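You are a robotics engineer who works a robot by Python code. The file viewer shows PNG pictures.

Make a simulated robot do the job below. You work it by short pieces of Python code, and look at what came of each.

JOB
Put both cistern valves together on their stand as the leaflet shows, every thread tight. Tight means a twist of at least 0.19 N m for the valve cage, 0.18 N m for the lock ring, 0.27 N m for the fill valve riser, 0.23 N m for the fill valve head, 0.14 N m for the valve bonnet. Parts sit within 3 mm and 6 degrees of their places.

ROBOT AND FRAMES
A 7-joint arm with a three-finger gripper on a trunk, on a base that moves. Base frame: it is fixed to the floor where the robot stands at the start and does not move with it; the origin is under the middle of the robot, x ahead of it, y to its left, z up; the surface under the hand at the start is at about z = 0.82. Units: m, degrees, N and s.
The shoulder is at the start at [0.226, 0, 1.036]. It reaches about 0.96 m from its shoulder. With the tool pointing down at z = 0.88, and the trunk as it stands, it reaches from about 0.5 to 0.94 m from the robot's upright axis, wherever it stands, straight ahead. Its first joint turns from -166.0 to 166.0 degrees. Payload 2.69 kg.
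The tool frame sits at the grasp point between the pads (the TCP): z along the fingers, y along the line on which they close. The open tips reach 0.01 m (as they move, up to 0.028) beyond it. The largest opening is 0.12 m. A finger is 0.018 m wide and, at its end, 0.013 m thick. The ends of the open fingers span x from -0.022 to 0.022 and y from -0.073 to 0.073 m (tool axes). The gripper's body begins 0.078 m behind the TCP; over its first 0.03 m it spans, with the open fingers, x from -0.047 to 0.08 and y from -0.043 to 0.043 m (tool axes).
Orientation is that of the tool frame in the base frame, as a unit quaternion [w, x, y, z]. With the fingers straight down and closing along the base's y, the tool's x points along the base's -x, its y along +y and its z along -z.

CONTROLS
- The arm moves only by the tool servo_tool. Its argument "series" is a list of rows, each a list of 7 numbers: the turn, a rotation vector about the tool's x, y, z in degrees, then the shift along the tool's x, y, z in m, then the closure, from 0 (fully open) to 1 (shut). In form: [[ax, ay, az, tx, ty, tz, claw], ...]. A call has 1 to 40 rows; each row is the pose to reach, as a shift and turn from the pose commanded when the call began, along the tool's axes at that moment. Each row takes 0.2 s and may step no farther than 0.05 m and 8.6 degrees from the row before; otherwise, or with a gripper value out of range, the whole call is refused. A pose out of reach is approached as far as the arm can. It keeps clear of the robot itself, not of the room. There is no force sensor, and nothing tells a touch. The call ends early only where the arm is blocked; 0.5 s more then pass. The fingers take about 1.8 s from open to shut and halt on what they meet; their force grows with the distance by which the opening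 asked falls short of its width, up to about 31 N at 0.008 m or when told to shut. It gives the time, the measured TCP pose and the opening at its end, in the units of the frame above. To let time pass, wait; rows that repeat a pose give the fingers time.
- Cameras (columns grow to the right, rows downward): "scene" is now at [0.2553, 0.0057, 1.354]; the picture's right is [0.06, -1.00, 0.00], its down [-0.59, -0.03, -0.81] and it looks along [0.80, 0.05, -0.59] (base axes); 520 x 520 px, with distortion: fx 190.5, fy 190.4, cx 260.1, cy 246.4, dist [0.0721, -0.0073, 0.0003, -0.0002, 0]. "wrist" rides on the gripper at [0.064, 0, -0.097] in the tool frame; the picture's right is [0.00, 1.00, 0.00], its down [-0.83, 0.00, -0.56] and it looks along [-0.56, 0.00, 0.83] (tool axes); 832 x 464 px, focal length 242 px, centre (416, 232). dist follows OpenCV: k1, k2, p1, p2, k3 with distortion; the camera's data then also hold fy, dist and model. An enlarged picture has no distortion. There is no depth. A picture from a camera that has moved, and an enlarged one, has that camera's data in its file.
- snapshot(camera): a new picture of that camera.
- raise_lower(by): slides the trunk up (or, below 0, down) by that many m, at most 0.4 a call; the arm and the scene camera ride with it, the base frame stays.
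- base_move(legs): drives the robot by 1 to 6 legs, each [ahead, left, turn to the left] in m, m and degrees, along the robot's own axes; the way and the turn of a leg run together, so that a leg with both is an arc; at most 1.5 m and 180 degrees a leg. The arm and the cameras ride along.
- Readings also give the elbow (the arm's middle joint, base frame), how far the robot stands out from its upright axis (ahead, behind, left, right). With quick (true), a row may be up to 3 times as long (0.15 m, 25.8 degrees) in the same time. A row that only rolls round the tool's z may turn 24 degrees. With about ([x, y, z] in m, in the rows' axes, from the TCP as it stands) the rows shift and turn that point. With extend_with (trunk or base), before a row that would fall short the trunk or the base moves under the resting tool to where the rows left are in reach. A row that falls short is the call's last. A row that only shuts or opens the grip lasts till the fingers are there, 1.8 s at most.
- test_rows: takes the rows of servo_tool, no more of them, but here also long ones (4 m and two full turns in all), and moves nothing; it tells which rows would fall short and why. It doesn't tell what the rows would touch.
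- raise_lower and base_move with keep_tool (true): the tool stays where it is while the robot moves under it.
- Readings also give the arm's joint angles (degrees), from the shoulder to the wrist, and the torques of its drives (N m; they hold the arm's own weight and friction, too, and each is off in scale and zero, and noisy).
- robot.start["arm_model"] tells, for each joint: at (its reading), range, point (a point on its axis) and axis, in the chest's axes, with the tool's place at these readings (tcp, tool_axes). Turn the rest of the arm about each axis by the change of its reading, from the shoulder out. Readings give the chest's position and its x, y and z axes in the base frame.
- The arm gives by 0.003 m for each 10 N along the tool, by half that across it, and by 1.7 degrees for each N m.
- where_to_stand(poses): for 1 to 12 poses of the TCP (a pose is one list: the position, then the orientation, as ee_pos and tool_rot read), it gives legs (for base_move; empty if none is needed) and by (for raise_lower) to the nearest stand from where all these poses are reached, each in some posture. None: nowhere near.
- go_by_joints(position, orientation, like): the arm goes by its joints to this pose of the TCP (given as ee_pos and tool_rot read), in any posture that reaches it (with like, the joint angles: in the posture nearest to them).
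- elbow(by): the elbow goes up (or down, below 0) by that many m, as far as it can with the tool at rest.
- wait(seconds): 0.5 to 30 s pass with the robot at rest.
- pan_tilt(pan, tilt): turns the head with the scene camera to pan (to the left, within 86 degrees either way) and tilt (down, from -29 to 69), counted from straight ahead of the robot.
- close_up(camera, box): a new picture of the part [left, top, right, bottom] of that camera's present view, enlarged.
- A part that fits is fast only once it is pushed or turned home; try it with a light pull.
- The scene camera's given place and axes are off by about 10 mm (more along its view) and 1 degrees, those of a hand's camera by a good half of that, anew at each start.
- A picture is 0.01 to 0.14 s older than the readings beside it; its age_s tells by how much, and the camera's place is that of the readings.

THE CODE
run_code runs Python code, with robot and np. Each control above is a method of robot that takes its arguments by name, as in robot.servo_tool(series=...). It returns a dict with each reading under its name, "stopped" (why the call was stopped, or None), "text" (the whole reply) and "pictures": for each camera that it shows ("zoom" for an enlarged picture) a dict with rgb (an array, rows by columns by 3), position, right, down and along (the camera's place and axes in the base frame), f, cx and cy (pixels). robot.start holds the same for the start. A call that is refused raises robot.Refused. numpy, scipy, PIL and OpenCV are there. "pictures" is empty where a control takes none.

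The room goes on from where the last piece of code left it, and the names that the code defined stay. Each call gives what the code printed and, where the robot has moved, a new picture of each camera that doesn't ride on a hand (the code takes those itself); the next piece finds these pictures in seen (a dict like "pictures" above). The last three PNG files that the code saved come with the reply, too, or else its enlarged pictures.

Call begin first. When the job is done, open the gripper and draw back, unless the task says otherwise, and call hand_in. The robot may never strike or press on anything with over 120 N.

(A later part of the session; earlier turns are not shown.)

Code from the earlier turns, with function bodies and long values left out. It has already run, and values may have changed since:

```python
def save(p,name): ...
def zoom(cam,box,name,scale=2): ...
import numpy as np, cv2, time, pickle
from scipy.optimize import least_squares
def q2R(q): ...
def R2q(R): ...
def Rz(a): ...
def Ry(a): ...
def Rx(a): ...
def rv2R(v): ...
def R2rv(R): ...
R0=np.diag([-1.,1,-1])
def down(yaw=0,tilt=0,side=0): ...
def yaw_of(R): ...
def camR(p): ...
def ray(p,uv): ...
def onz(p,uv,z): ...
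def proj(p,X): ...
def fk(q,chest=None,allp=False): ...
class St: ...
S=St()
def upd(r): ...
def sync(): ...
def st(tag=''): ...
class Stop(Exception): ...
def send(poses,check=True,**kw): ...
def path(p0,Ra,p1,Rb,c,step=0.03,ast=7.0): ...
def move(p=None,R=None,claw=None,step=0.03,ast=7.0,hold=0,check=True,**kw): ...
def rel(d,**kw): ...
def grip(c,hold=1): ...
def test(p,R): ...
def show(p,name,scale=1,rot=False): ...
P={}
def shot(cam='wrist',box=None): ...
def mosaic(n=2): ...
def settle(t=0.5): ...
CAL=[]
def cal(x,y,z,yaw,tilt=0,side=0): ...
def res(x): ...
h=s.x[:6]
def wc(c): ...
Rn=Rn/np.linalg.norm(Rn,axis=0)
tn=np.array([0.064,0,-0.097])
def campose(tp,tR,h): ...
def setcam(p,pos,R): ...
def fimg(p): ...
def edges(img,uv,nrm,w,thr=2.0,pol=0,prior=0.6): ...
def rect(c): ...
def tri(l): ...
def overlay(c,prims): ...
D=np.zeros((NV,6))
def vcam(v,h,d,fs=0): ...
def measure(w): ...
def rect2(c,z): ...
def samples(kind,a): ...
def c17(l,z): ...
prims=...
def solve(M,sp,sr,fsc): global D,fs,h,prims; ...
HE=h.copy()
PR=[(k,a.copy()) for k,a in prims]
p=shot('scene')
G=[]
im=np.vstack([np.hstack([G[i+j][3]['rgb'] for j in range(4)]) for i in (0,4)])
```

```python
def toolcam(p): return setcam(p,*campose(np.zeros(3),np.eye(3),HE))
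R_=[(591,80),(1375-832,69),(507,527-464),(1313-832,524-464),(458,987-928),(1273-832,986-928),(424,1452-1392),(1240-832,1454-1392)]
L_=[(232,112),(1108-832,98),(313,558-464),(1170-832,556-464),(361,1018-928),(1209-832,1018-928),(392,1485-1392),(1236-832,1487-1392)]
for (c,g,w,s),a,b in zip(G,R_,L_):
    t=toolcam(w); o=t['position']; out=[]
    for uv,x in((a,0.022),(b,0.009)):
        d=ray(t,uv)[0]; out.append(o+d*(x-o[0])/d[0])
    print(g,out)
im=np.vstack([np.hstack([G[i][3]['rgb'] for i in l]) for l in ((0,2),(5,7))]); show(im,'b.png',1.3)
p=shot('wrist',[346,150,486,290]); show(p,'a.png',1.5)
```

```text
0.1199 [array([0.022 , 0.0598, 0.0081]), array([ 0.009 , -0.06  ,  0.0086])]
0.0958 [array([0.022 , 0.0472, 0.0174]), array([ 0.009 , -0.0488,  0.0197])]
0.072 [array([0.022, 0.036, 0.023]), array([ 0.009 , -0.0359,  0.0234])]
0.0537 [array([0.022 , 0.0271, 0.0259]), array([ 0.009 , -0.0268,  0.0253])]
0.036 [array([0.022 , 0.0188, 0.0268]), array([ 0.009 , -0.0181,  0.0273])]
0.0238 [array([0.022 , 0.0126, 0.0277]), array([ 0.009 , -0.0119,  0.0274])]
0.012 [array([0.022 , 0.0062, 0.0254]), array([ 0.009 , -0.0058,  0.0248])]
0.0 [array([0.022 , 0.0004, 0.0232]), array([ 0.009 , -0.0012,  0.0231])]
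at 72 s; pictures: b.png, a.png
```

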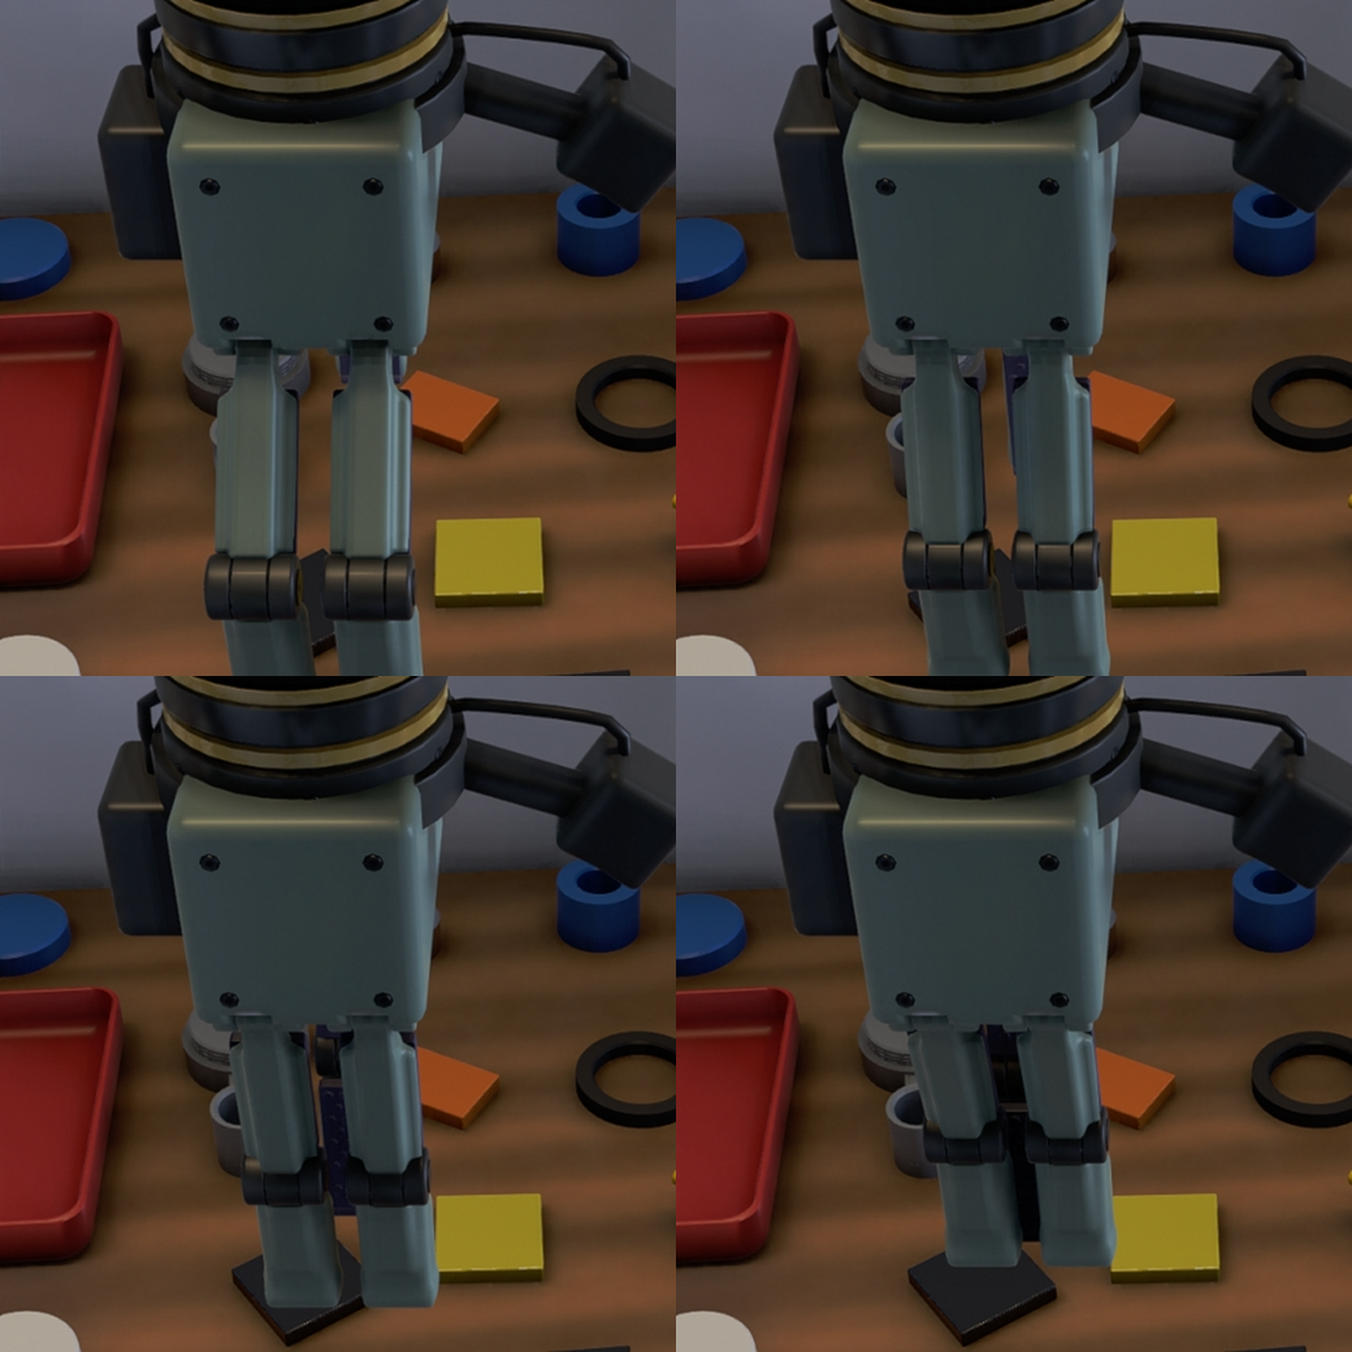

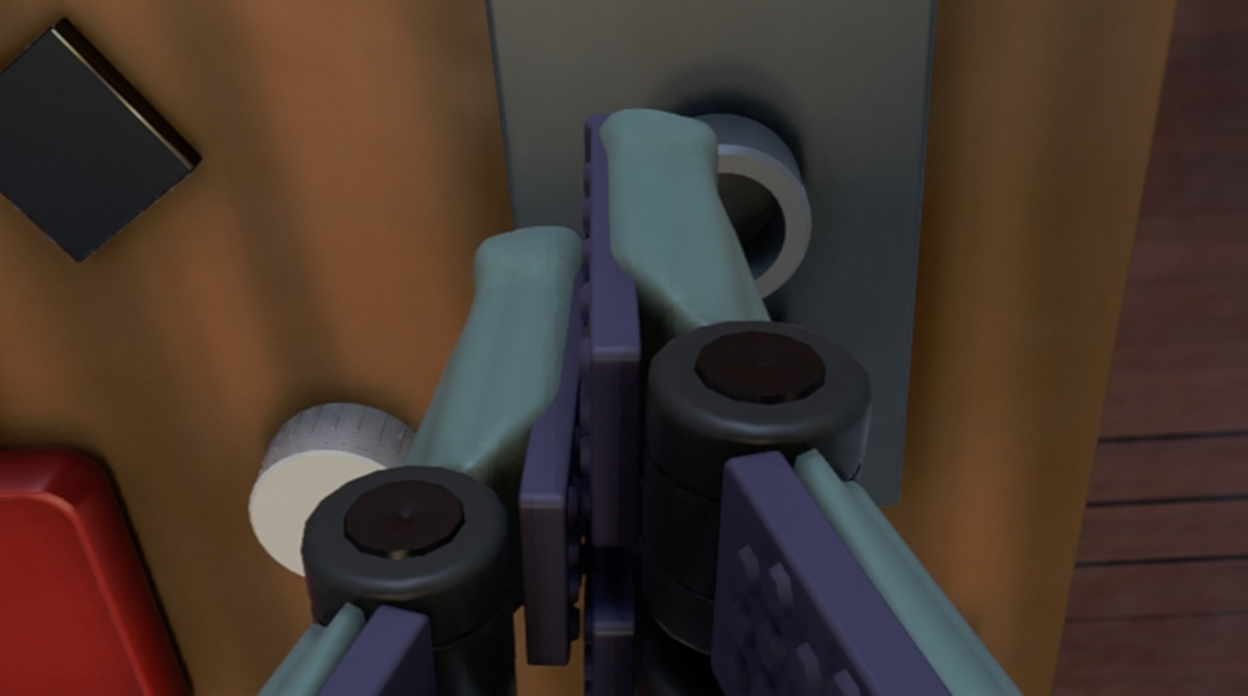

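```python
lib=r'''
def ztip(g): return 0.028-(0.058-np.sqrt(0.058**2-((g-0.036)/2)**2))
def g2c(g): return float(np.clip(1-g/0.12,0,1))
def toolcam(p): return setcam(p,*campose(np.zeros(3),np.eye(3),HE))
def wcam(p,tp=None,tR=None):
    if tp is None: tp,tR=p.get('ep',p['cp']),p.get('eR',p['cR'])
    return setcam(p,*campose(tp,tR,HE))
def estpose(p):
    "best guess of the true tool pose from command and readings"
    dp=(p['tp']+p['position']-p['tR']@tn)/2-p['cp']; dr=(R2rv(p['tR']@p['cR'].T)+R2rv(camR(p)@Rn.T@p['cR'].T))/2
    k=lambda d,s: d-np.clip(d*0.3,-s,s)
    p['ep']=p['cp']+k(dp,0.0003); p['eR']=rv2R(k(dr,0.04))@p['cR']; return p
def wshot(box=None): return estpose(shot('wrist',box))
def box3(x,y,z): return np.array([(a,b,c) for a in x for b in y for c in z])
def cyl3(c,r,z0,z1,n=20):
    th=np.linspace(0,2*np.pi,n,endpoint=False); return np.array([(c[0]+r*np.cos(t),c[1]+r*np.sin(t),z) for z in(z0,z1) for t in th])
def handhulls(g):
    zt=ztip(g); H=[]
    for s,xs in((1,(-0.0235,-0.0025)),(1,(0.0025,0.0235)),(-1,(-0.0105,0.0105))):
        H.append(box3(xs,(s*(g/2-0.0008),s*(g/2+0.0145)),(zt+0.001,zt-0.039)))
        H.append(box3((xs[0]-0.001,xs[1]+0.001),(s*(g/2+0.003),s*(g/2+0.0235)),(zt-0.03,zt-0.054)))
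        H.append(np.r_[box3(xs,(s*(g/2+0.002),s*(g/2+0.023)),(zt-0.047,)),box3(xs,(s*0.016,s*0.045),(-0.076,))])
    H.append(box3((-0.033,0.03),(-0.045,0.045),(-0.0765,-0.09)))
    return H
def fillhulls(m,c,H):
    for X in H:
        z=(X-c['position'])@c['along']; X=X[z>0.004]
        if len(X)>2: cv2.fillConvexPoly(m,cv2.convexHull(np.clip(proj(c,X),-2e4,2e4).astype(np.int32)),1)
S.held=[]; S.occ=[]
def getmask(p,held=True,occ=True):
    m=np.zeros(p['rgb'].shape[:2],np.uint8)
    if p['cam']=='wrist':
        fillhulls(m,toolcam(p),handhulls(p['gap']+0.001)+(S.held if held else []))
        if occ: fillhulls(m,wcam(p),S.occ)
    return cv2.dilate(m,np.ones((5,5),np.uint8))>0
def samples(kind,a,n=48):
    if kind=='rect':
        m=n//4; u=np.array([np.cos(a[5]/0.03),np.sin(a[5]/0.03),0]); w=np.array([-u[1],u[0],0])
        C=np.array([a[:3]+u*a[3]/2*i+w*a[4]/2*j for i,j in((-1,-1),(1,-1),(1,1),(-1,1))]); e=min(0.12,0.004/min(a[3:5])); t=np.linspace(e,1-e,m)[:,None]
        X=np.concatenate([C[i]+(C[(i+1)%4]-C[i])*t for i in range(4)]); T=np.repeat([u,w,-u,-w],m,0); N=np.repeat([-w,u,w,-u],m,0)
    else:
        th=np.linspace(0,2*np.pi,n,endpoint=False); N=np.c_[np.cos(th),np.sin(th),0*th]; X=a[:3]+a[3]*N; T=np.c_[-N[:,1],N[:,0],0*th]
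    return X,T,N
def findedges(p,c,X,T,w,mask,thr=1.5,pol=0):
    z=(X-c['position'])@c['along']; X=np.where(z[:,None]>0.02,X,c['position']+c['along']*0.1+c['right'])
    uv=proj(c,X); t=proj(c,X+T*1e-4)-uv; t/=np.linalg.norm(t,axis=1,keepdims=True)+1e-12; n=np.c_[t[:,1],-t[:,0]]
    off,g=edges(fimg(p),uv,n,w,thr=thr,pol=pol); H,W=mask.shape; m=uv+n*off[:,None]; ok=(g>0)&(z>0.02)
    for u in (uv,m):
        ui=np.clip(np.round(u).astype(int),0,[W-1,H-1]); ok&=~mask[ui[:,1],ui[:,0]]
    return m,n,ok
def rob(r,s): return np.sign(r)*np.sqrt(np.log1p((r/s)**2))
def locate(ps,ws=(10,6,3,2),sp=0.0015,sr=0.15,verbose=False,dbg=None):
    "true tool pose from the stand and the tiles; ps: wrist pictures of one pose"
    if isinstance(ps,dict): ps=[ps]
    p0=ps[0]; b,B=p0['ep'].copy(),p0['eR'].copy(); x=np.zeros(6); masks=[getmask(p) for p in ps]
    SX=[samples(k,a,160 if a[4 if k=='rect' else 3]>0.1 else 40) for k,a in LAND]; X,T,N=[np.concatenate([s[i] for s in SX]) for i in range(3)]
    pose=lambda x:(b+x[:3],rv2R(x[3:])@B)
    for w in ws:
        M=[]
        for p,mk in zip(ps,masks):
            c=wcam(p,*pose(x)); V=c['position']-X; V/=np.linalg.norm(V,axis=1,keepdims=True); k=p['f']/242.
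            m,n,ok=findedges(p,c,X,T,max(2.5,w*k*0.5),mk); ok&=(V*N).sum(1)<-0.03; M.append((X[ok],m[ok],n[ok]))
        def raw(x): return np.concatenate([((proj(wcam(p,*pose(x)),Xo)-m)*n).sum(1) for p,(Xo,m,n) in zip(ps,M) if len(Xo)]+[np.zeros(0)])
        s=least_squares(lambda x:np.r_[rob(raw(x),max(0.5,w*0.2)),x[:3]/sp,x[3:]/sr],x,x_scale=[1e-3]*3+[.1]*3); x=s.x
    r=raw(x); sd=np.sqrt(np.diag(np.linalg.inv(s.jac.T@s.jac)))
    for p in ps: p['ep'],p['eR']=pose(x)
    info=dict(n=len(r),inl=int((np.abs(r)<0.7).sum()),med=float(np.median(np.abs(r))) if len(r) else 9,sd=np.round(sd[:3]*1e3,2),dx=np.round(x[:3]*1e3,2),dr=np.round(x[3:],2))
    if verbose: print('locate',info)
    if dbg:
        im=p0['rgb'].copy(); im[masks[0]]//=2; im=cv2.resize(im,None,fx=2,fy=2,interpolation=cv2.INTER_CUBIC)
        for u in M[0][1]: cv2.circle(im,(int(u[0]*2+1),int(u[1]*2+1)),2,(255,0,0),-1)
        for u in proj(wcam(p0),X):
            if np.abs(u).max()<5e3: cv2.circle(im,(int(u[0]*2+1),int(u[1]*2+1)),1,(0,255,0),-1)
        show(im,dbg)
    S.info=info
    return pose(x)
def tprint(tag,pose): print(tag,'true-cmd mm',np.round((pose[0]-S.cp)*1e3,2),'deg',np.round(R2rv(pose[1]@S.cR.T),2),'| read',np.round((S.p-S.cp)*1e3,1),S.info['inl'],S.info['n'],S.info['sd'])
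'''
open('lib5.py','w').write(lib); exec(lib)
LAND=[(k,a.copy()) for k,a in PR[:5]]+[PR[7]]
grip(g2c(0.05)); move([0.6,0.04,0.93],down(0)); settle()
t=time.time(); p=wshot(); tprint('1x',locate(p,dbg='a.png')); print(time.time()-t)
m=estpose(mosaic(3)); tprint('3x',locate(m))
p=wshot([166,0,666,280]); tprint('1.66x',locate(p,dbg='b.png'))
```

```text
1x true-cmd mm [ 1.51 -2.17 -1.82] deg [0.1  0.13 0.19] | read [ 0.1 -1.7 -1.4] 157 164 [0.19 0.25 0.09]
2.580457925796509
3x true-cmd mm [ 0.92 -3.1  -1.59] deg [0.26 0.09 0.29] | read [ 0.1 -1.7 -1.4] 162 168 [0.06 0.12 0.04]
1.66x true-cmd mm [ 1.08 -2.82 -1.68] deg [0.25 0.08 0.31] | read [ 0.1 -1.7 -1.4] 108 113 [0.2  0.16 0.06]
at 77 s; pictures: scene, a.png, b.png
```

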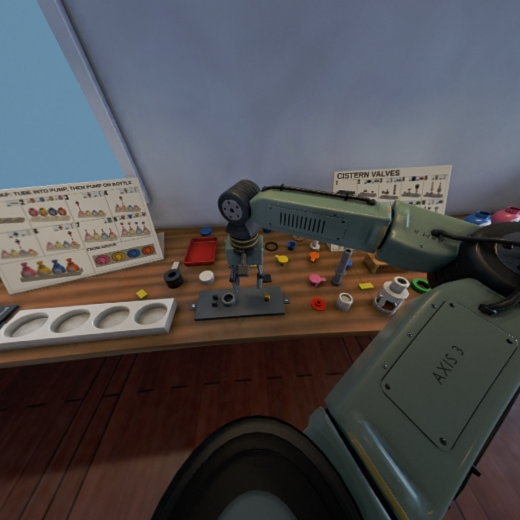

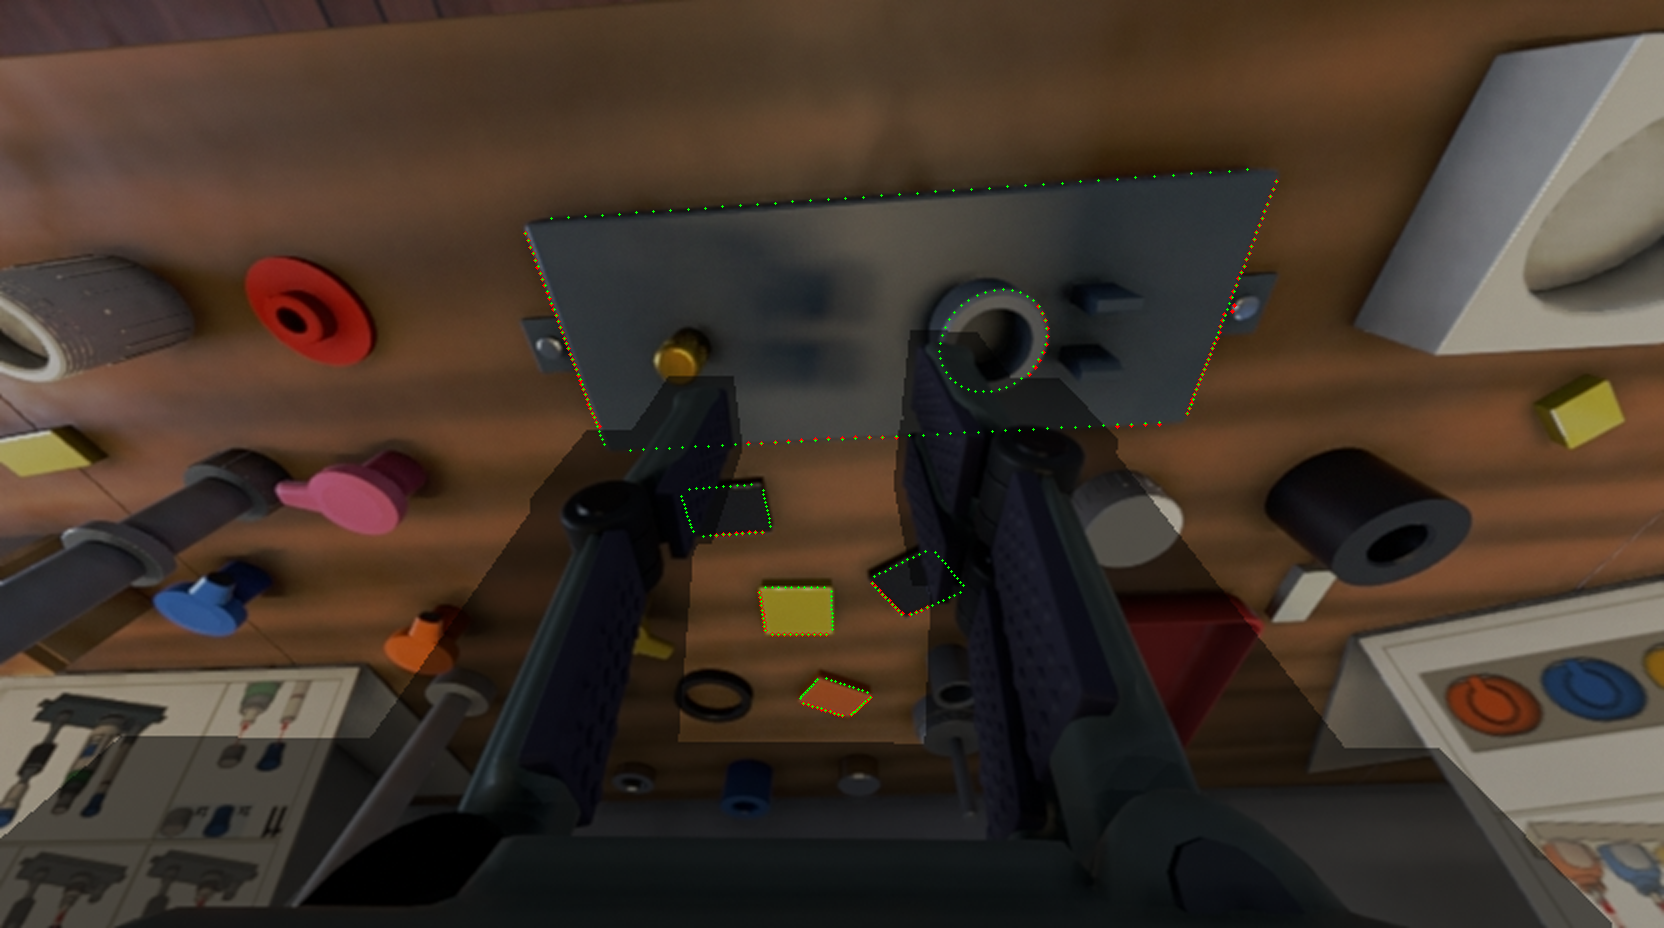

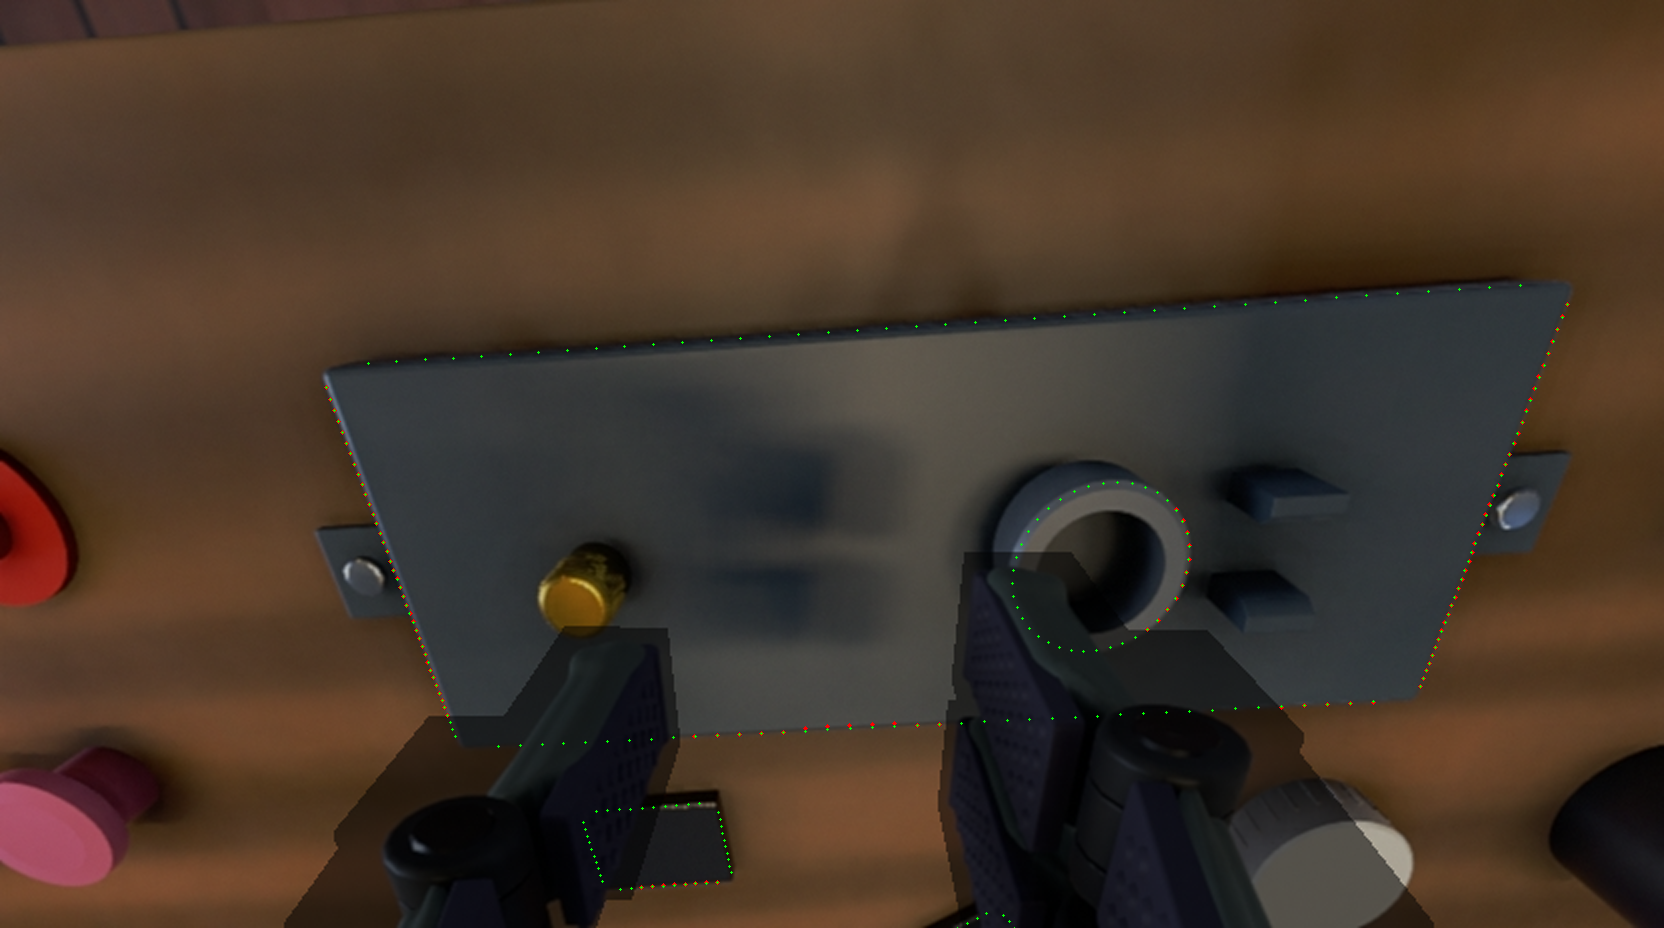

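```python
def loc(n=2,**kw):
    m=estpose(mosaic(n)); S.m=m; S.T=locate(m,**kw); return S.T
tprint('start',loc())
for d in [(0,0,0),(0,1,0),(0,1,0),(0,1,0),(0,-1,0),(0,-1,0),(0,-1,0),(1,0,0),(1,0,0),(-1,0,0),(-1,0,0),(0,0,-10),(0,0,-2),(0,0,-2),(0,0,14)]:
    rel(np.array(d)*1e-3,step=0.005); tprint(str(d),loc()); print('      ',S.q,S.r['time'])
```

```text
start true-cmd mm [ 0.99 -2.96 -1.65] deg [0.27 0.08 0.28] | read [ 0.1 -1.7 -1.4] 164 168 [0.09 0.14 0.05]
(0, 0, 0) true-cmd mm [ 0.95 -2.98 -1.65] deg [0.28 0.08 0.3 ] | read [ 0.1 -1.7 -1.4] 164 168 [0.1  0.15 0.05]
       [ 60.3 108.5 -77.9 124.5 111.9 -89.1  65.8] 77.3
(0, 1, 0) true-cmd mm [ 1.02 -2.03 -0.69] deg [0.33 0.1  0.31] | read [ 1.  -0.7  0. ] 162 167 [0.1  0.14 0.05]
       [ 60.  108.6 -77.9 124.4 112.  -89.2  66.1] 77.8
(0, 1, 0) true-cmd mm [ 1.09 -2.61 -1.09] deg [0.3  0.08 0.32] | read [ 1.1 -1.4 -0.4] 162 167 [0.1  0.14 0.05]
       [ 59.9 108.5 -77.9 124.4 112.  -89.2  66.1] 78.6
(0, 1, 0) true-cmd mm [ 0.04 -1.59 -1.01] deg [0.27 0.1  0.27] | read [ 0.  -2.  -0.4] 163 166 [0.09 0.17 0.05]
       [ 59.7 108.6 -77.9 124.5 112.  -89.1  66.5] 79.1
(0, -1, 0) true-cmd mm [ 1.1  -1.64 -0.89] deg [0.33 0.08 0.34] | read [ 0.3 -0.6  0.2] 162 167 [0.1  0.13 0.04]
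       [ 59.7 108.5 -77.9 124.3 112.  -89.2  66.3] 79.6
(0, -1, 0) true-cmd mm [ 1.22 -1.73 -1.01] deg [0.32 0.09 0.3 ] | read [ 1.5 -0.1 -0.5] 162 167 [0.1  0.14 0.04]
       [ 59.9 108.5 -77.9 124.3 111.9 -89.2  66.1] 80.1
(0, -1, 0) true-cmd mm [ 0.21 -1.67 -0.96] deg [0.3  0.08 0.31] | read [ 0.4  0.1 -0.4] 160 165 [0.1  0.14 0.05]
       [ 60.1 108.5 -77.8 124.5 112.  -89.2  66.1] 80.6
(1, 0, 0) true-cmd mm [ 1.12 -1.59 -0.92] deg [0.27 0.09 0.3 ] | read [ 0.9 -1.2  0.3] 164 168 [0.1  0.14 0.05]
       [ 59.9 108.4 -77.9 124.2 111.9 -89.3  65.9] 81.1
(1, 0, 0) true-cmd mm [ 1.03 -1.8   0.  ] deg [0.35 0.09 0.33] | read [ 0.4 -1.5  0.6] 171 171 [0.09 0.13 0.05]
       [ 59.9 108.4 -77.8 123.9 111.9 -89.4  65.8] 81.6
(-1, 0, 0) true-cmd mm [ 1.06 -0.77  0.04] deg [0.33 0.09 0.31] | read [1.3 0.8 0. ] 165 167 [0.09 0.14 0.05]
       [ 59.8 108.5 -77.8 124.1 112.  -89.4  66.1] 82.1
(-1, 0, 0) true-cmd mm [ 2.05 -0.67  0.09] deg [0.32 0.07 0.32] | read [2.3 0.8 0. ] 164 167 [0.1  0.14 0.05]
       [ 59.8 108.5 -77.8 124.1 112.  -89.4  66.1] 82.4
(0, 0, -10) true-cmd mm [ 2.22 -0.86 -0.71] deg [0.26 0.16 0.3 ] | read [ 1.8 -0.5 -1. ] 165 167 [0.09 0.13 0.04]
       [ 59.6 107.7 -79.1 124.7 110.7 -88.7  66.4] 83.2
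(0, 0, -2) true-cmd mm [ 2.27 -0.82  0.26] deg [0.26 0.11 0.31] | read [2.2 0.6 0.5] 165 167 [0.08 0.13 0.04]
       [ 59.7 107.6 -79.2 124.8 110.5 -88.6  66.4] 83.5
(0, 0, -2) true-cmd mm [ 2.41 -0.95 -0.13] deg [0.29 0.08 0.3 ] | read [ 1.7 -0.2  0.1] 165 167 [0.08 0.12 0.04]
       [ 59.6 107.4 -79.5 124.9 110.2 -88.4  66.5] 84.1
(0, 0, 14) true-cmd mm [ 1.85 -1.87 -0.68] deg [0.32 0.04 0.33] | read [ 1.9 -1.5 -0.5] 164 168 [0.1  0.14 0.05]
       [ 59.9 108.  -77.7 124.2 111.7 -89.7  66.1] 85.1
at 85 s; pictures: scene, 375_zoom.png, 376_zoom.png, 377_zoom.png
```

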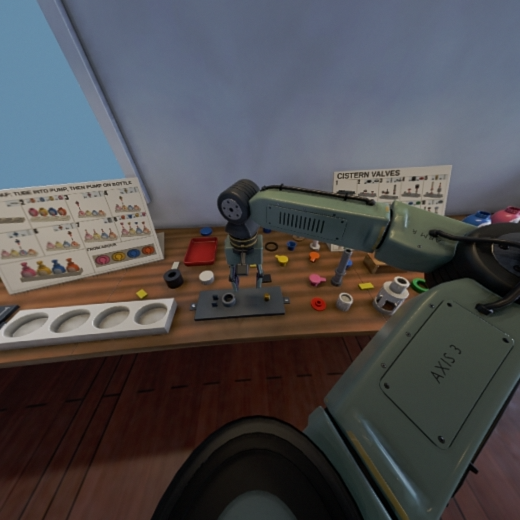

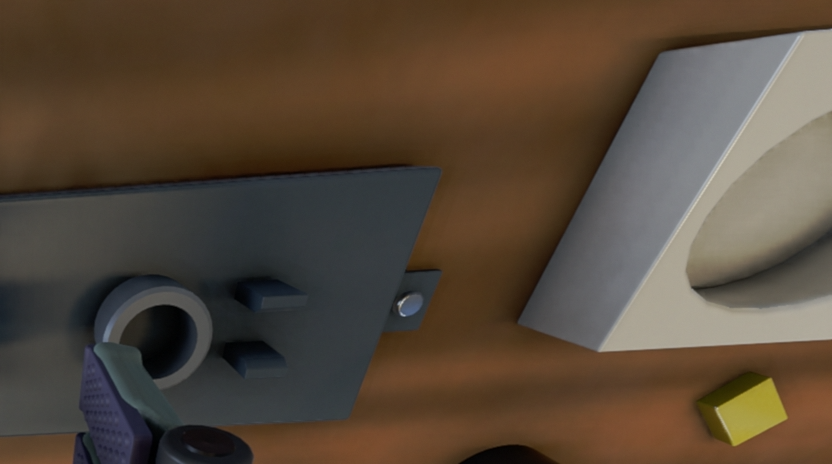

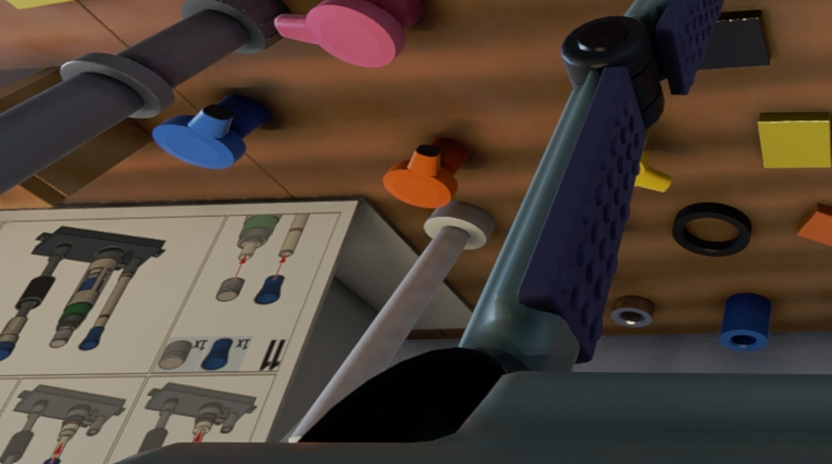

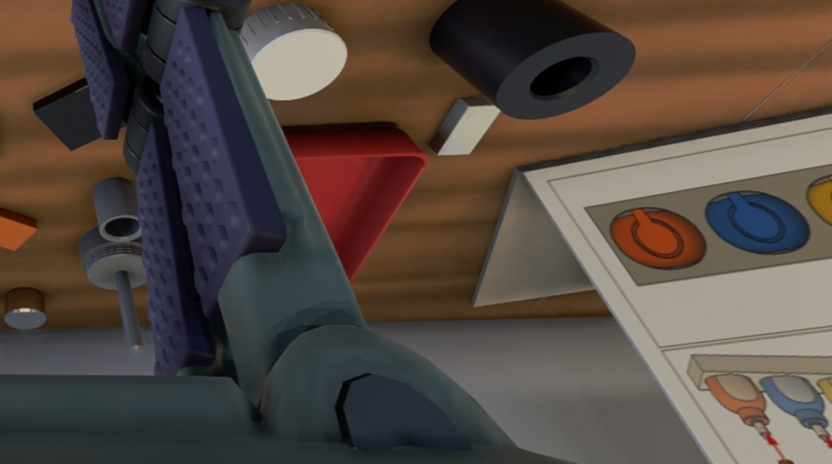

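```python
def tp2(tag):
    T=loc(); print(tag,'cmd',np.round((S.cp-c0)*1e3,2),'true',np.round((T[0]-c0)*1e3,2),'err',np.round((T[0]-S.cp)*1e3,2),'read',np.round((S.p-S.cp)*1e3,1),'cam',np.round((S.m['position']-S.R@tn-S.cp)*1e3,1),S.r['time'],S.r['robot x, y, heading'],S.r['chest position'])
c0=S.cp.copy()
for d in [(0.3,0,0),(0.3,0,0),(0.3,0,0),(0.3,0,0),(0,0.3,0),(0,0.3,0),(0,0.3,0),(0,0.3,0)]:
    rel(np.array(d)*1e-3,step=0.005); tp2('')
for k in range(3):
    rel([0,0,0],hold=4); tp2('hold')
for k in range(3):
    rel([0,0,-0.005],step=0.001,hold=3); tp2('down')
for k in range(2):
    settle(2); tp2('wait')
show(np.zeros((8,8,3)),'a.png')
```

```text
cmd [0.3 0.  0. ] true [ 1.89 -0.88 -0.53] err [ 1.59 -0.88 -0.53] read [2.2 0.  0.4] cam [ 1.1 -0.7 -0.1] 85.6 [0.0003, 0.0034, 0.1] [0.1272, -0.0009, 1.0358]
 cmd [0.6 0.  0. ] true [ 1.93 -0.89 -0.52] err [ 1.33 -0.89 -0.52] read [ 2.  -0.1  0.4] cam [ 0.8 -0.7 -0.1] 85.9 [0.0003, 0.0034, 0.1] [0.1272, -0.0009, 1.0358]
 cmd [0.9 0.  0. ] true [ 1.93 -0.89 -0.52] err [ 1.03 -0.89 -0.52] read [ 1.7 -0.1  0.4] cam [ 0.5 -0.7 -0.1] 86.2 [0.0003, 0.0034, 0.1] [0.1272, -0.0009, 1.0358]
 cmd [1.2 0.  0. ] true [ 1.92 -0.89 -0.54] err [ 0.72 -0.89 -0.54] read [ 1.4 -0.1  0.4] cam [ 0.2 -0.7 -0.1] 86.5 [0.0003, 0.0034, 0.1] [0.1272, -0.0009, 1.0358]
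 cmd [1.2 0.3 0. ] true [ 1.93 -0.87 -0.54] err [ 0.73 -1.17 -0.54] read [ 1.4 -0.4  0.4] cam [ 0.2 -1.  -0.1] 86.8 [0.0003, 0.0034, 0.1] [0.1272, -0.0009, 1.0358]
 cmd [1.2 0.6 0. ] true [ 0.99 -0.86 -0.57] err [-0.21 -1.46 -0.57] read [ 0.5 -0.5  0.8] cam [-1.5 -2.3 -0.9] 87.4 [0.0003, 0.0034, 0.1] [0.1272, -0.0009, 1.0358]
 cmd [1.2 0.9 0. ] true [ 1.92 -0.63 -0.69] err [ 0.72 -1.53 -0.69] read [-0.2  0.4  0.2] cam [ 0.2 -1.5 -1.6] 88.0 [0.0003, 0.0034, 0.1] [0.1273, -0.0009, 1.0358]
 cmd [1.2 1.2 0. ] true [ 1.89 -0.7  -0.61] err [ 0.69 -1.9  -0.61] read [-0.3 -0.   0.3] cam [ 0.1 -1.8 -1.5] 88.2 [0.0003, 0.0034, 0.1] [0.1272, -0.0009, 1.0358]
hold cmd [1.2 1.2 0. ] true [ 1.94 -0.88 -0.52] err [ 0.74 -2.08 -0.52] read [-0.2 -0.   0.4] cam [ 0.1 -1.9 -1.5] 89.3 [0.0003, 0.0034, 0.1] [0.1272, -0.0009, 1.0358]
hold cmd [1.2 1.2 0. ] true [ 1.95 -0.91 -0.53] err [ 0.75 -2.11 -0.53] read [-0.2 -0.   0.4] cam [ 0.1 -1.9 -1.5] 90.4 [0.0003, 0.0034, 0.1] [0.1272, -0.0009, 1.0358]
hold cmd [1.2 1.2 0. ] true [ 1.93 -0.9  -0.54] err [ 0.73 -2.1  -0.54] read [-0.2 -0.   0.4] cam [ 0.1 -1.9 -1.5] 91.5 [0.0003, 0.0034, 0.1] [0.1272, -0.0009, 1.0358]
down cmd [ 1.2  1.2 -5. ] true [ 2.13 -0.32 -5.85] err [ 0.93 -1.52 -0.85] read [-0.3 -0.9 -0.4] cam [ 0.8 -1.6 -1.9] 93.2 [0.0003, 0.0034, 0.1] [0.1272, -0.0009, 1.0358]
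down cmd [  1.2   1.2 -10. ] true [ 2.1  -0.25 -9.58] err [ 0.9  -1.45  0.42] read [ 0.2 -0.1  1.9] cam [-0.2 -2.1  0.7] 94.9 [0.0003, 0.0034, 0.1] [0.1272, -0.0009, 1.0358]
down cmd [  1.2   1.2 -15. ] true [  2.09  -0.06 -14.94] err [ 0.89 -1.26  0.06] read [-0.6 -0.1  0.8] cam [-0.3 -1.3  0.1] 96.6 [0.0003, 0.0034, 0.1] [0.1272, -0.0009, 1.0358]
wait cmd [  1.2   1.2 -15. ] true [  2.12  -0.03 -14.86] err [ 0.92 -1.23  0.14] read [-0.6 -0.1  0.9] cam [-0.2 -1.3  0.2] 98.6 [0.0003, 0.0034, 0.1] [0.1272, -0.0009, 1.0358]
wait cmd [  1.2   1.2 -15. ] true [  2.09  -0.05 -14.86] err [ 0.89 -1.25  0.14] read [-0.5 -0.1  0.9] cam [-0.2 -1.3  0.2] 100.6 [0.0003, 0.0034, 0.1] [0.1272, -0.0009, 1.0358]
at 101 s; pictures: scene, a.png
```

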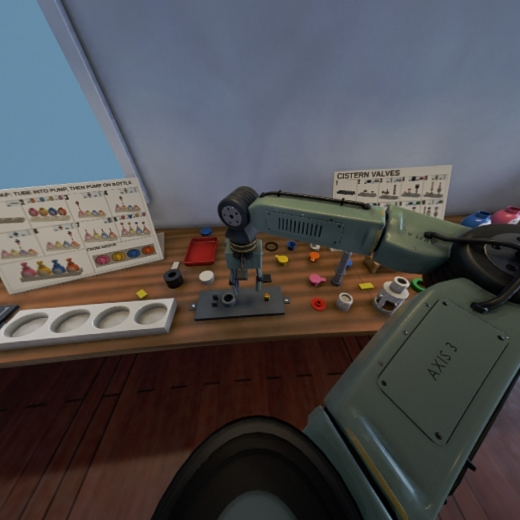

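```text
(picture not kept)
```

```python
lib=r'''
def loc(n=2,**kw):
    m=estpose(mosaic(n)); S.m=m; S.T=locate(m,**kw); return S.T
def hcam(p): return wcam(p,np.zeros(3),R0)
def tri(l):
    A=0;b=0
    for c,uv in l:
        d=ray(c,uv)[0]; M=np.eye(3)-np.outer(d,d); A=A+M; b=b+M@c['position']
    return np.linalg.solve(A,b)
def elpts(e,r,z,cl,n=72):
    "points, tangents and a visibility flag of one element in the body frame; cl: camera in the body frame"
    k=e[0]
    if k=='cyl':
        d=np.hypot(cl[0],cl[1]); a0=np.arctan2(cl[1],cl[0]); da=np.arccos(min(0.999,r/d)); zz=np.linspace(e[2],e[3],16)
        X=np.array([(r*np.cos(a),r*np.sin(a),t) for a in(a0+da,a0-da) for t in zz]); return X,np.repeat([[0,0,-1.],[0,0,1.]],16,0),np.ones(32,bool)
    th=np.linspace(0,2*np.pi,n,endpoint=False); N=np.c_[np.cos(th),np.sin(th),0*th]; X=r*N+[0,0,z]; V=cl-X; V/=np.linalg.norm(V,axis=1,keepdims=True); f=(V*N).sum(1)
    vis={'all':f<9,'far':f<-0.02,'near':f>0.04}[k]
    return X,np.c_[-N[:,1],N[:,0],0*th],vis
def hidden(X,cl,solids):
    out=np.zeros(len(X),bool)
    for r,z0,z1 in solids:
        for z in np.linspace(z0,z1,max(3,int((z1-z0)/0.003))):
            t=(z-X[:,2])/(cl[2]-X[:,2]); Q=X+(cl-X)*t[:,None]
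            out|=(t>0.002)&(t<1)&(np.hypot(Q[:,0],Q[:,1])<r-0.0003)
    return out
def fit(views,o,els,solids=(),sp=(0.01,0.01,1e-5),st_=1e-3,sr=1e-5,sz=1e-5,wmm=(3,1.5,0.8,0.5),tilt=(0,0),dbg=None,verbose=True,hand=False,usemask=True,pv=0.0,thr=1.5,span=1.3):
    """views: pictures (with ep,eR) or (picture,camera). o: origin of the body; els: (kind,r,z) or ('cyl',r,z0,z1) in mm, relative to o"""
    els=[(e[0],)+tuple(v*1e-3 for v in e[1:]) for e in els]; solids=[tuple(v*1e-3 for v in s) for s in solids]
    V=[]
    for v in views:
        p,c=v if isinstance(v,tuple) else (v,hcam(v) if hand else wcam(v))
        V.append((p,c,getmask(p,held=not hand,occ=False) if usemask else np.zeros(p['rgb'].shape[:2],bool)))
    ne=len(els); nv=len(V); x0=np.r_[o,tilt,[e[1] for e in els],[e[2] for e in els],np.zeros(3*nv)]; x=x0.copy()
    sg=np.r_[sp,st_,st_,np.broadcast_to(sr,ne),np.broadcast_to(sz,ne),np.full(3*nv,max(pv,1e-6))]; fr=sg>2e-5; fr[3:5]=st_>0.01
    def geo(x,c,vi):
        B=rv2R([x[3],x[4],0]); oo=x[:3]+x[5+2*ne+3*vi:8+2*ne+3*vi]; cl=B.T@(c['position']-oo); L=[elpts(e,x[5+i],x[5+ne+i],cl) for i,e in enumerate(els)]
        X,T,vis=[np.concatenate([l[i] for l in L]) for i in range(3)]
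        return X@B.T+oo,T@B.T,vis,X,cl,np.concatenate([np.full(len(l[0]),i) for i,l in enumerate(L)])
    for w in wmm:
        M=[]
        for vi,(p,c,mk) in enumerate(V):
            X,T,vis,Xl,cl,ei=geo(x,c,vi); sc=c['f']/max(0.03,np.median((X-c['position'])@c['along']))*1e-3
            m,n,ok=findedges(p,c,X,T,max(2.5,w*sc),mk,thr=thr); ok&=vis&~hidden(Xl,cl,solids); M.append((ok,m[ok],n[ok],sc,ei[ok]))
        def full(y): xx=x.copy(); xx[fr]=y; return xx
        def raw(xx): return np.concatenate([((proj(c,geo(xx,c,vi)[0][ok])-m)*n).sum(1)/sc if ok.any() else np.zeros(0) for vi,((p,c,mk),(ok,m,n,sc,ei)) in enumerate(zip(V,M))])
        s=least_squares(lambda y:np.r_[rob(raw(full(y)),max(0.12,w*0.25)),((y-x0[fr])/sg[fr])],x[fr],x_scale=np.minimum(sg[fr],np.where(np.arange(len(x))[fr].__ge__(3)&np.arange(len(x))[fr].__le__(4),1,1e-3))); x=full(s.x)
    r=raw(x); sd=np.zeros(len(x)); sd[fr]=np.sqrt(np.diag(np.linalg.inv(s.jac.T@s.jac))); ei=np.concatenate([m[4] for m in M])
    out=[(e[0],round(x[5+i]*1e3,2),round(x[5+ne+i]*1e3,2))+tuple(round(v*1e3,2) for v in e[3:]) for i,e in enumerate(els)]
    if verbose:
        print('fit o',np.round(x[:3]*1e3,2),'sd',np.round(sd[:3]*1e3,2),'tilt',np.round(x[3:5],2),np.round(sd[3:5],2),'inl %d/%d med %.3f'%((np.abs(r)<0.2).sum(),len(r),np.median(np.abs(r))))
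        print('   ',[(e[0],float(e[1]),float(e[2]),int((np.abs(r[ei==i])<0.2).sum()),int((ei==i).sum())) for i,e in enumerate(out)])
    if dbg:
        T_=[]
        for vi,(p,c,mk) in enumerate(V[:6]):
            X,T,vis,Xl,cl,ei=geo(x,c,vi); vis=vis&~hidden(Xl,cl,solids); uv=proj(c,X); ce=(uv.max(0)+uv.min(0))/2; hs=max(20,(uv.max(0)-uv.min(0)).max()/2*span); W=900 if nv==1 else 700 if nv==2 else 520; k=W/2/hs
            A=np.array([[k,0,W/2-k*ce[0]],[0,k,W/2-k*ce[1]]]); im=cv2.warpAffine(p['rgb'],A,(W,W),flags=cv2.INTER_CUBIC)
            im=(255*(im/255.)**0.7).astype(np.uint8)
            for u in M[vi][1]: cv2.circle(im,tuple(np.round(A@np.r_[u,1]).astype(int).tolist()),2,(255,0,0),-1)
            for u in uv[vis]: cv2.circle(im,tuple(np.round(A@np.r_[u,1]).astype(int).tolist()),1,(0,255,0),-1)
            T_.append(im)
        if len(T_)>3:
            T_+=[T_[0]*0]*(6-len(T_)); im=np.vstack([np.hstack(T_[:3]),np.hstack(T_[3:])])
        else: im=np.hstack(T_)
        show(im,dbg)
    return dict(o=x[:3],tilt=x[3:5],els=out,sd=sd[:5],inl=int((np.abs(r)<0.2).sum()),n=len(r))
def zat(X,size=0.06,cam=None,hand=False):
    "enlarged wrist picture around the point X (base frame, or hand frame)"
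    b=dict(f=242.1,cx=415.5,cy=231.5); c=wcam(b,np.zeros(3),R0) if hand else wcam(b,S.p,S.R)
    u=proj(c,X); d=(np.array(X)-c['position'])@c['along']; hh=np.clip(size/d*242.1/2,39,231); ww=hh*832/464
    cx=np.clip(u[0],ww,832-ww); cy=np.clip(u[1],hh,464-hh)
    return wshot([cx-ww,cy-hh,cx+ww,cy+hh])
'''
open('lib6.py','w').write(lib); exec(lib)
for v,c in enumerate(CAL): c['ep']=c['cp']+D[v,:3]; c['eR']=rv2R(D[v,3:])@c['cR']
vs=[CAL[i] for i in (1,3,5,15,2,4,14)]
f=fit(vs,[0.5955,0.0983,0.8331],[('far',18.7,20.6),('all',14,21),('cyl',20,3,17),('near',20,0)],sp=(.01,.01,1e-5),sr=0.003,sz=[0.003,0.003,1e-5,0.003],dbg='a.png')
f=fit(vs,[0.6035,-0.0175,0.8331],[('all',6,20),('cyl',8,3,16)],sp=(.01,.01,1e-5),sr=0.003,sz=[0.003,1e-5],dbg='b.png')
```

```text
fit o [596.    98.65 833.1 ] sd [0.01 0.01 0.  ] tilt [0. 0.] [0. 0.] inl 956/1156 med 0.083
    [('far', 19.55, 19.3, 255, 296), ('all', 13.81, 20.84, 432, 504), ('cyl', 19.52, 3.0, 138, 202), ('near', 19.48, 0.64, 131, 154)]
fit o [604.25 -15.9  833.1 ] sd [0.01 0.01 0.  ] tilt [0. 0.] [0. 0.] inl 424/724 med 0.160
    [('all', 6.45, 23.42, 257, 500), ('cyl', 8.12, 3.0, 167, 224)]
at 101 s; pictures: a.png, b.png
```

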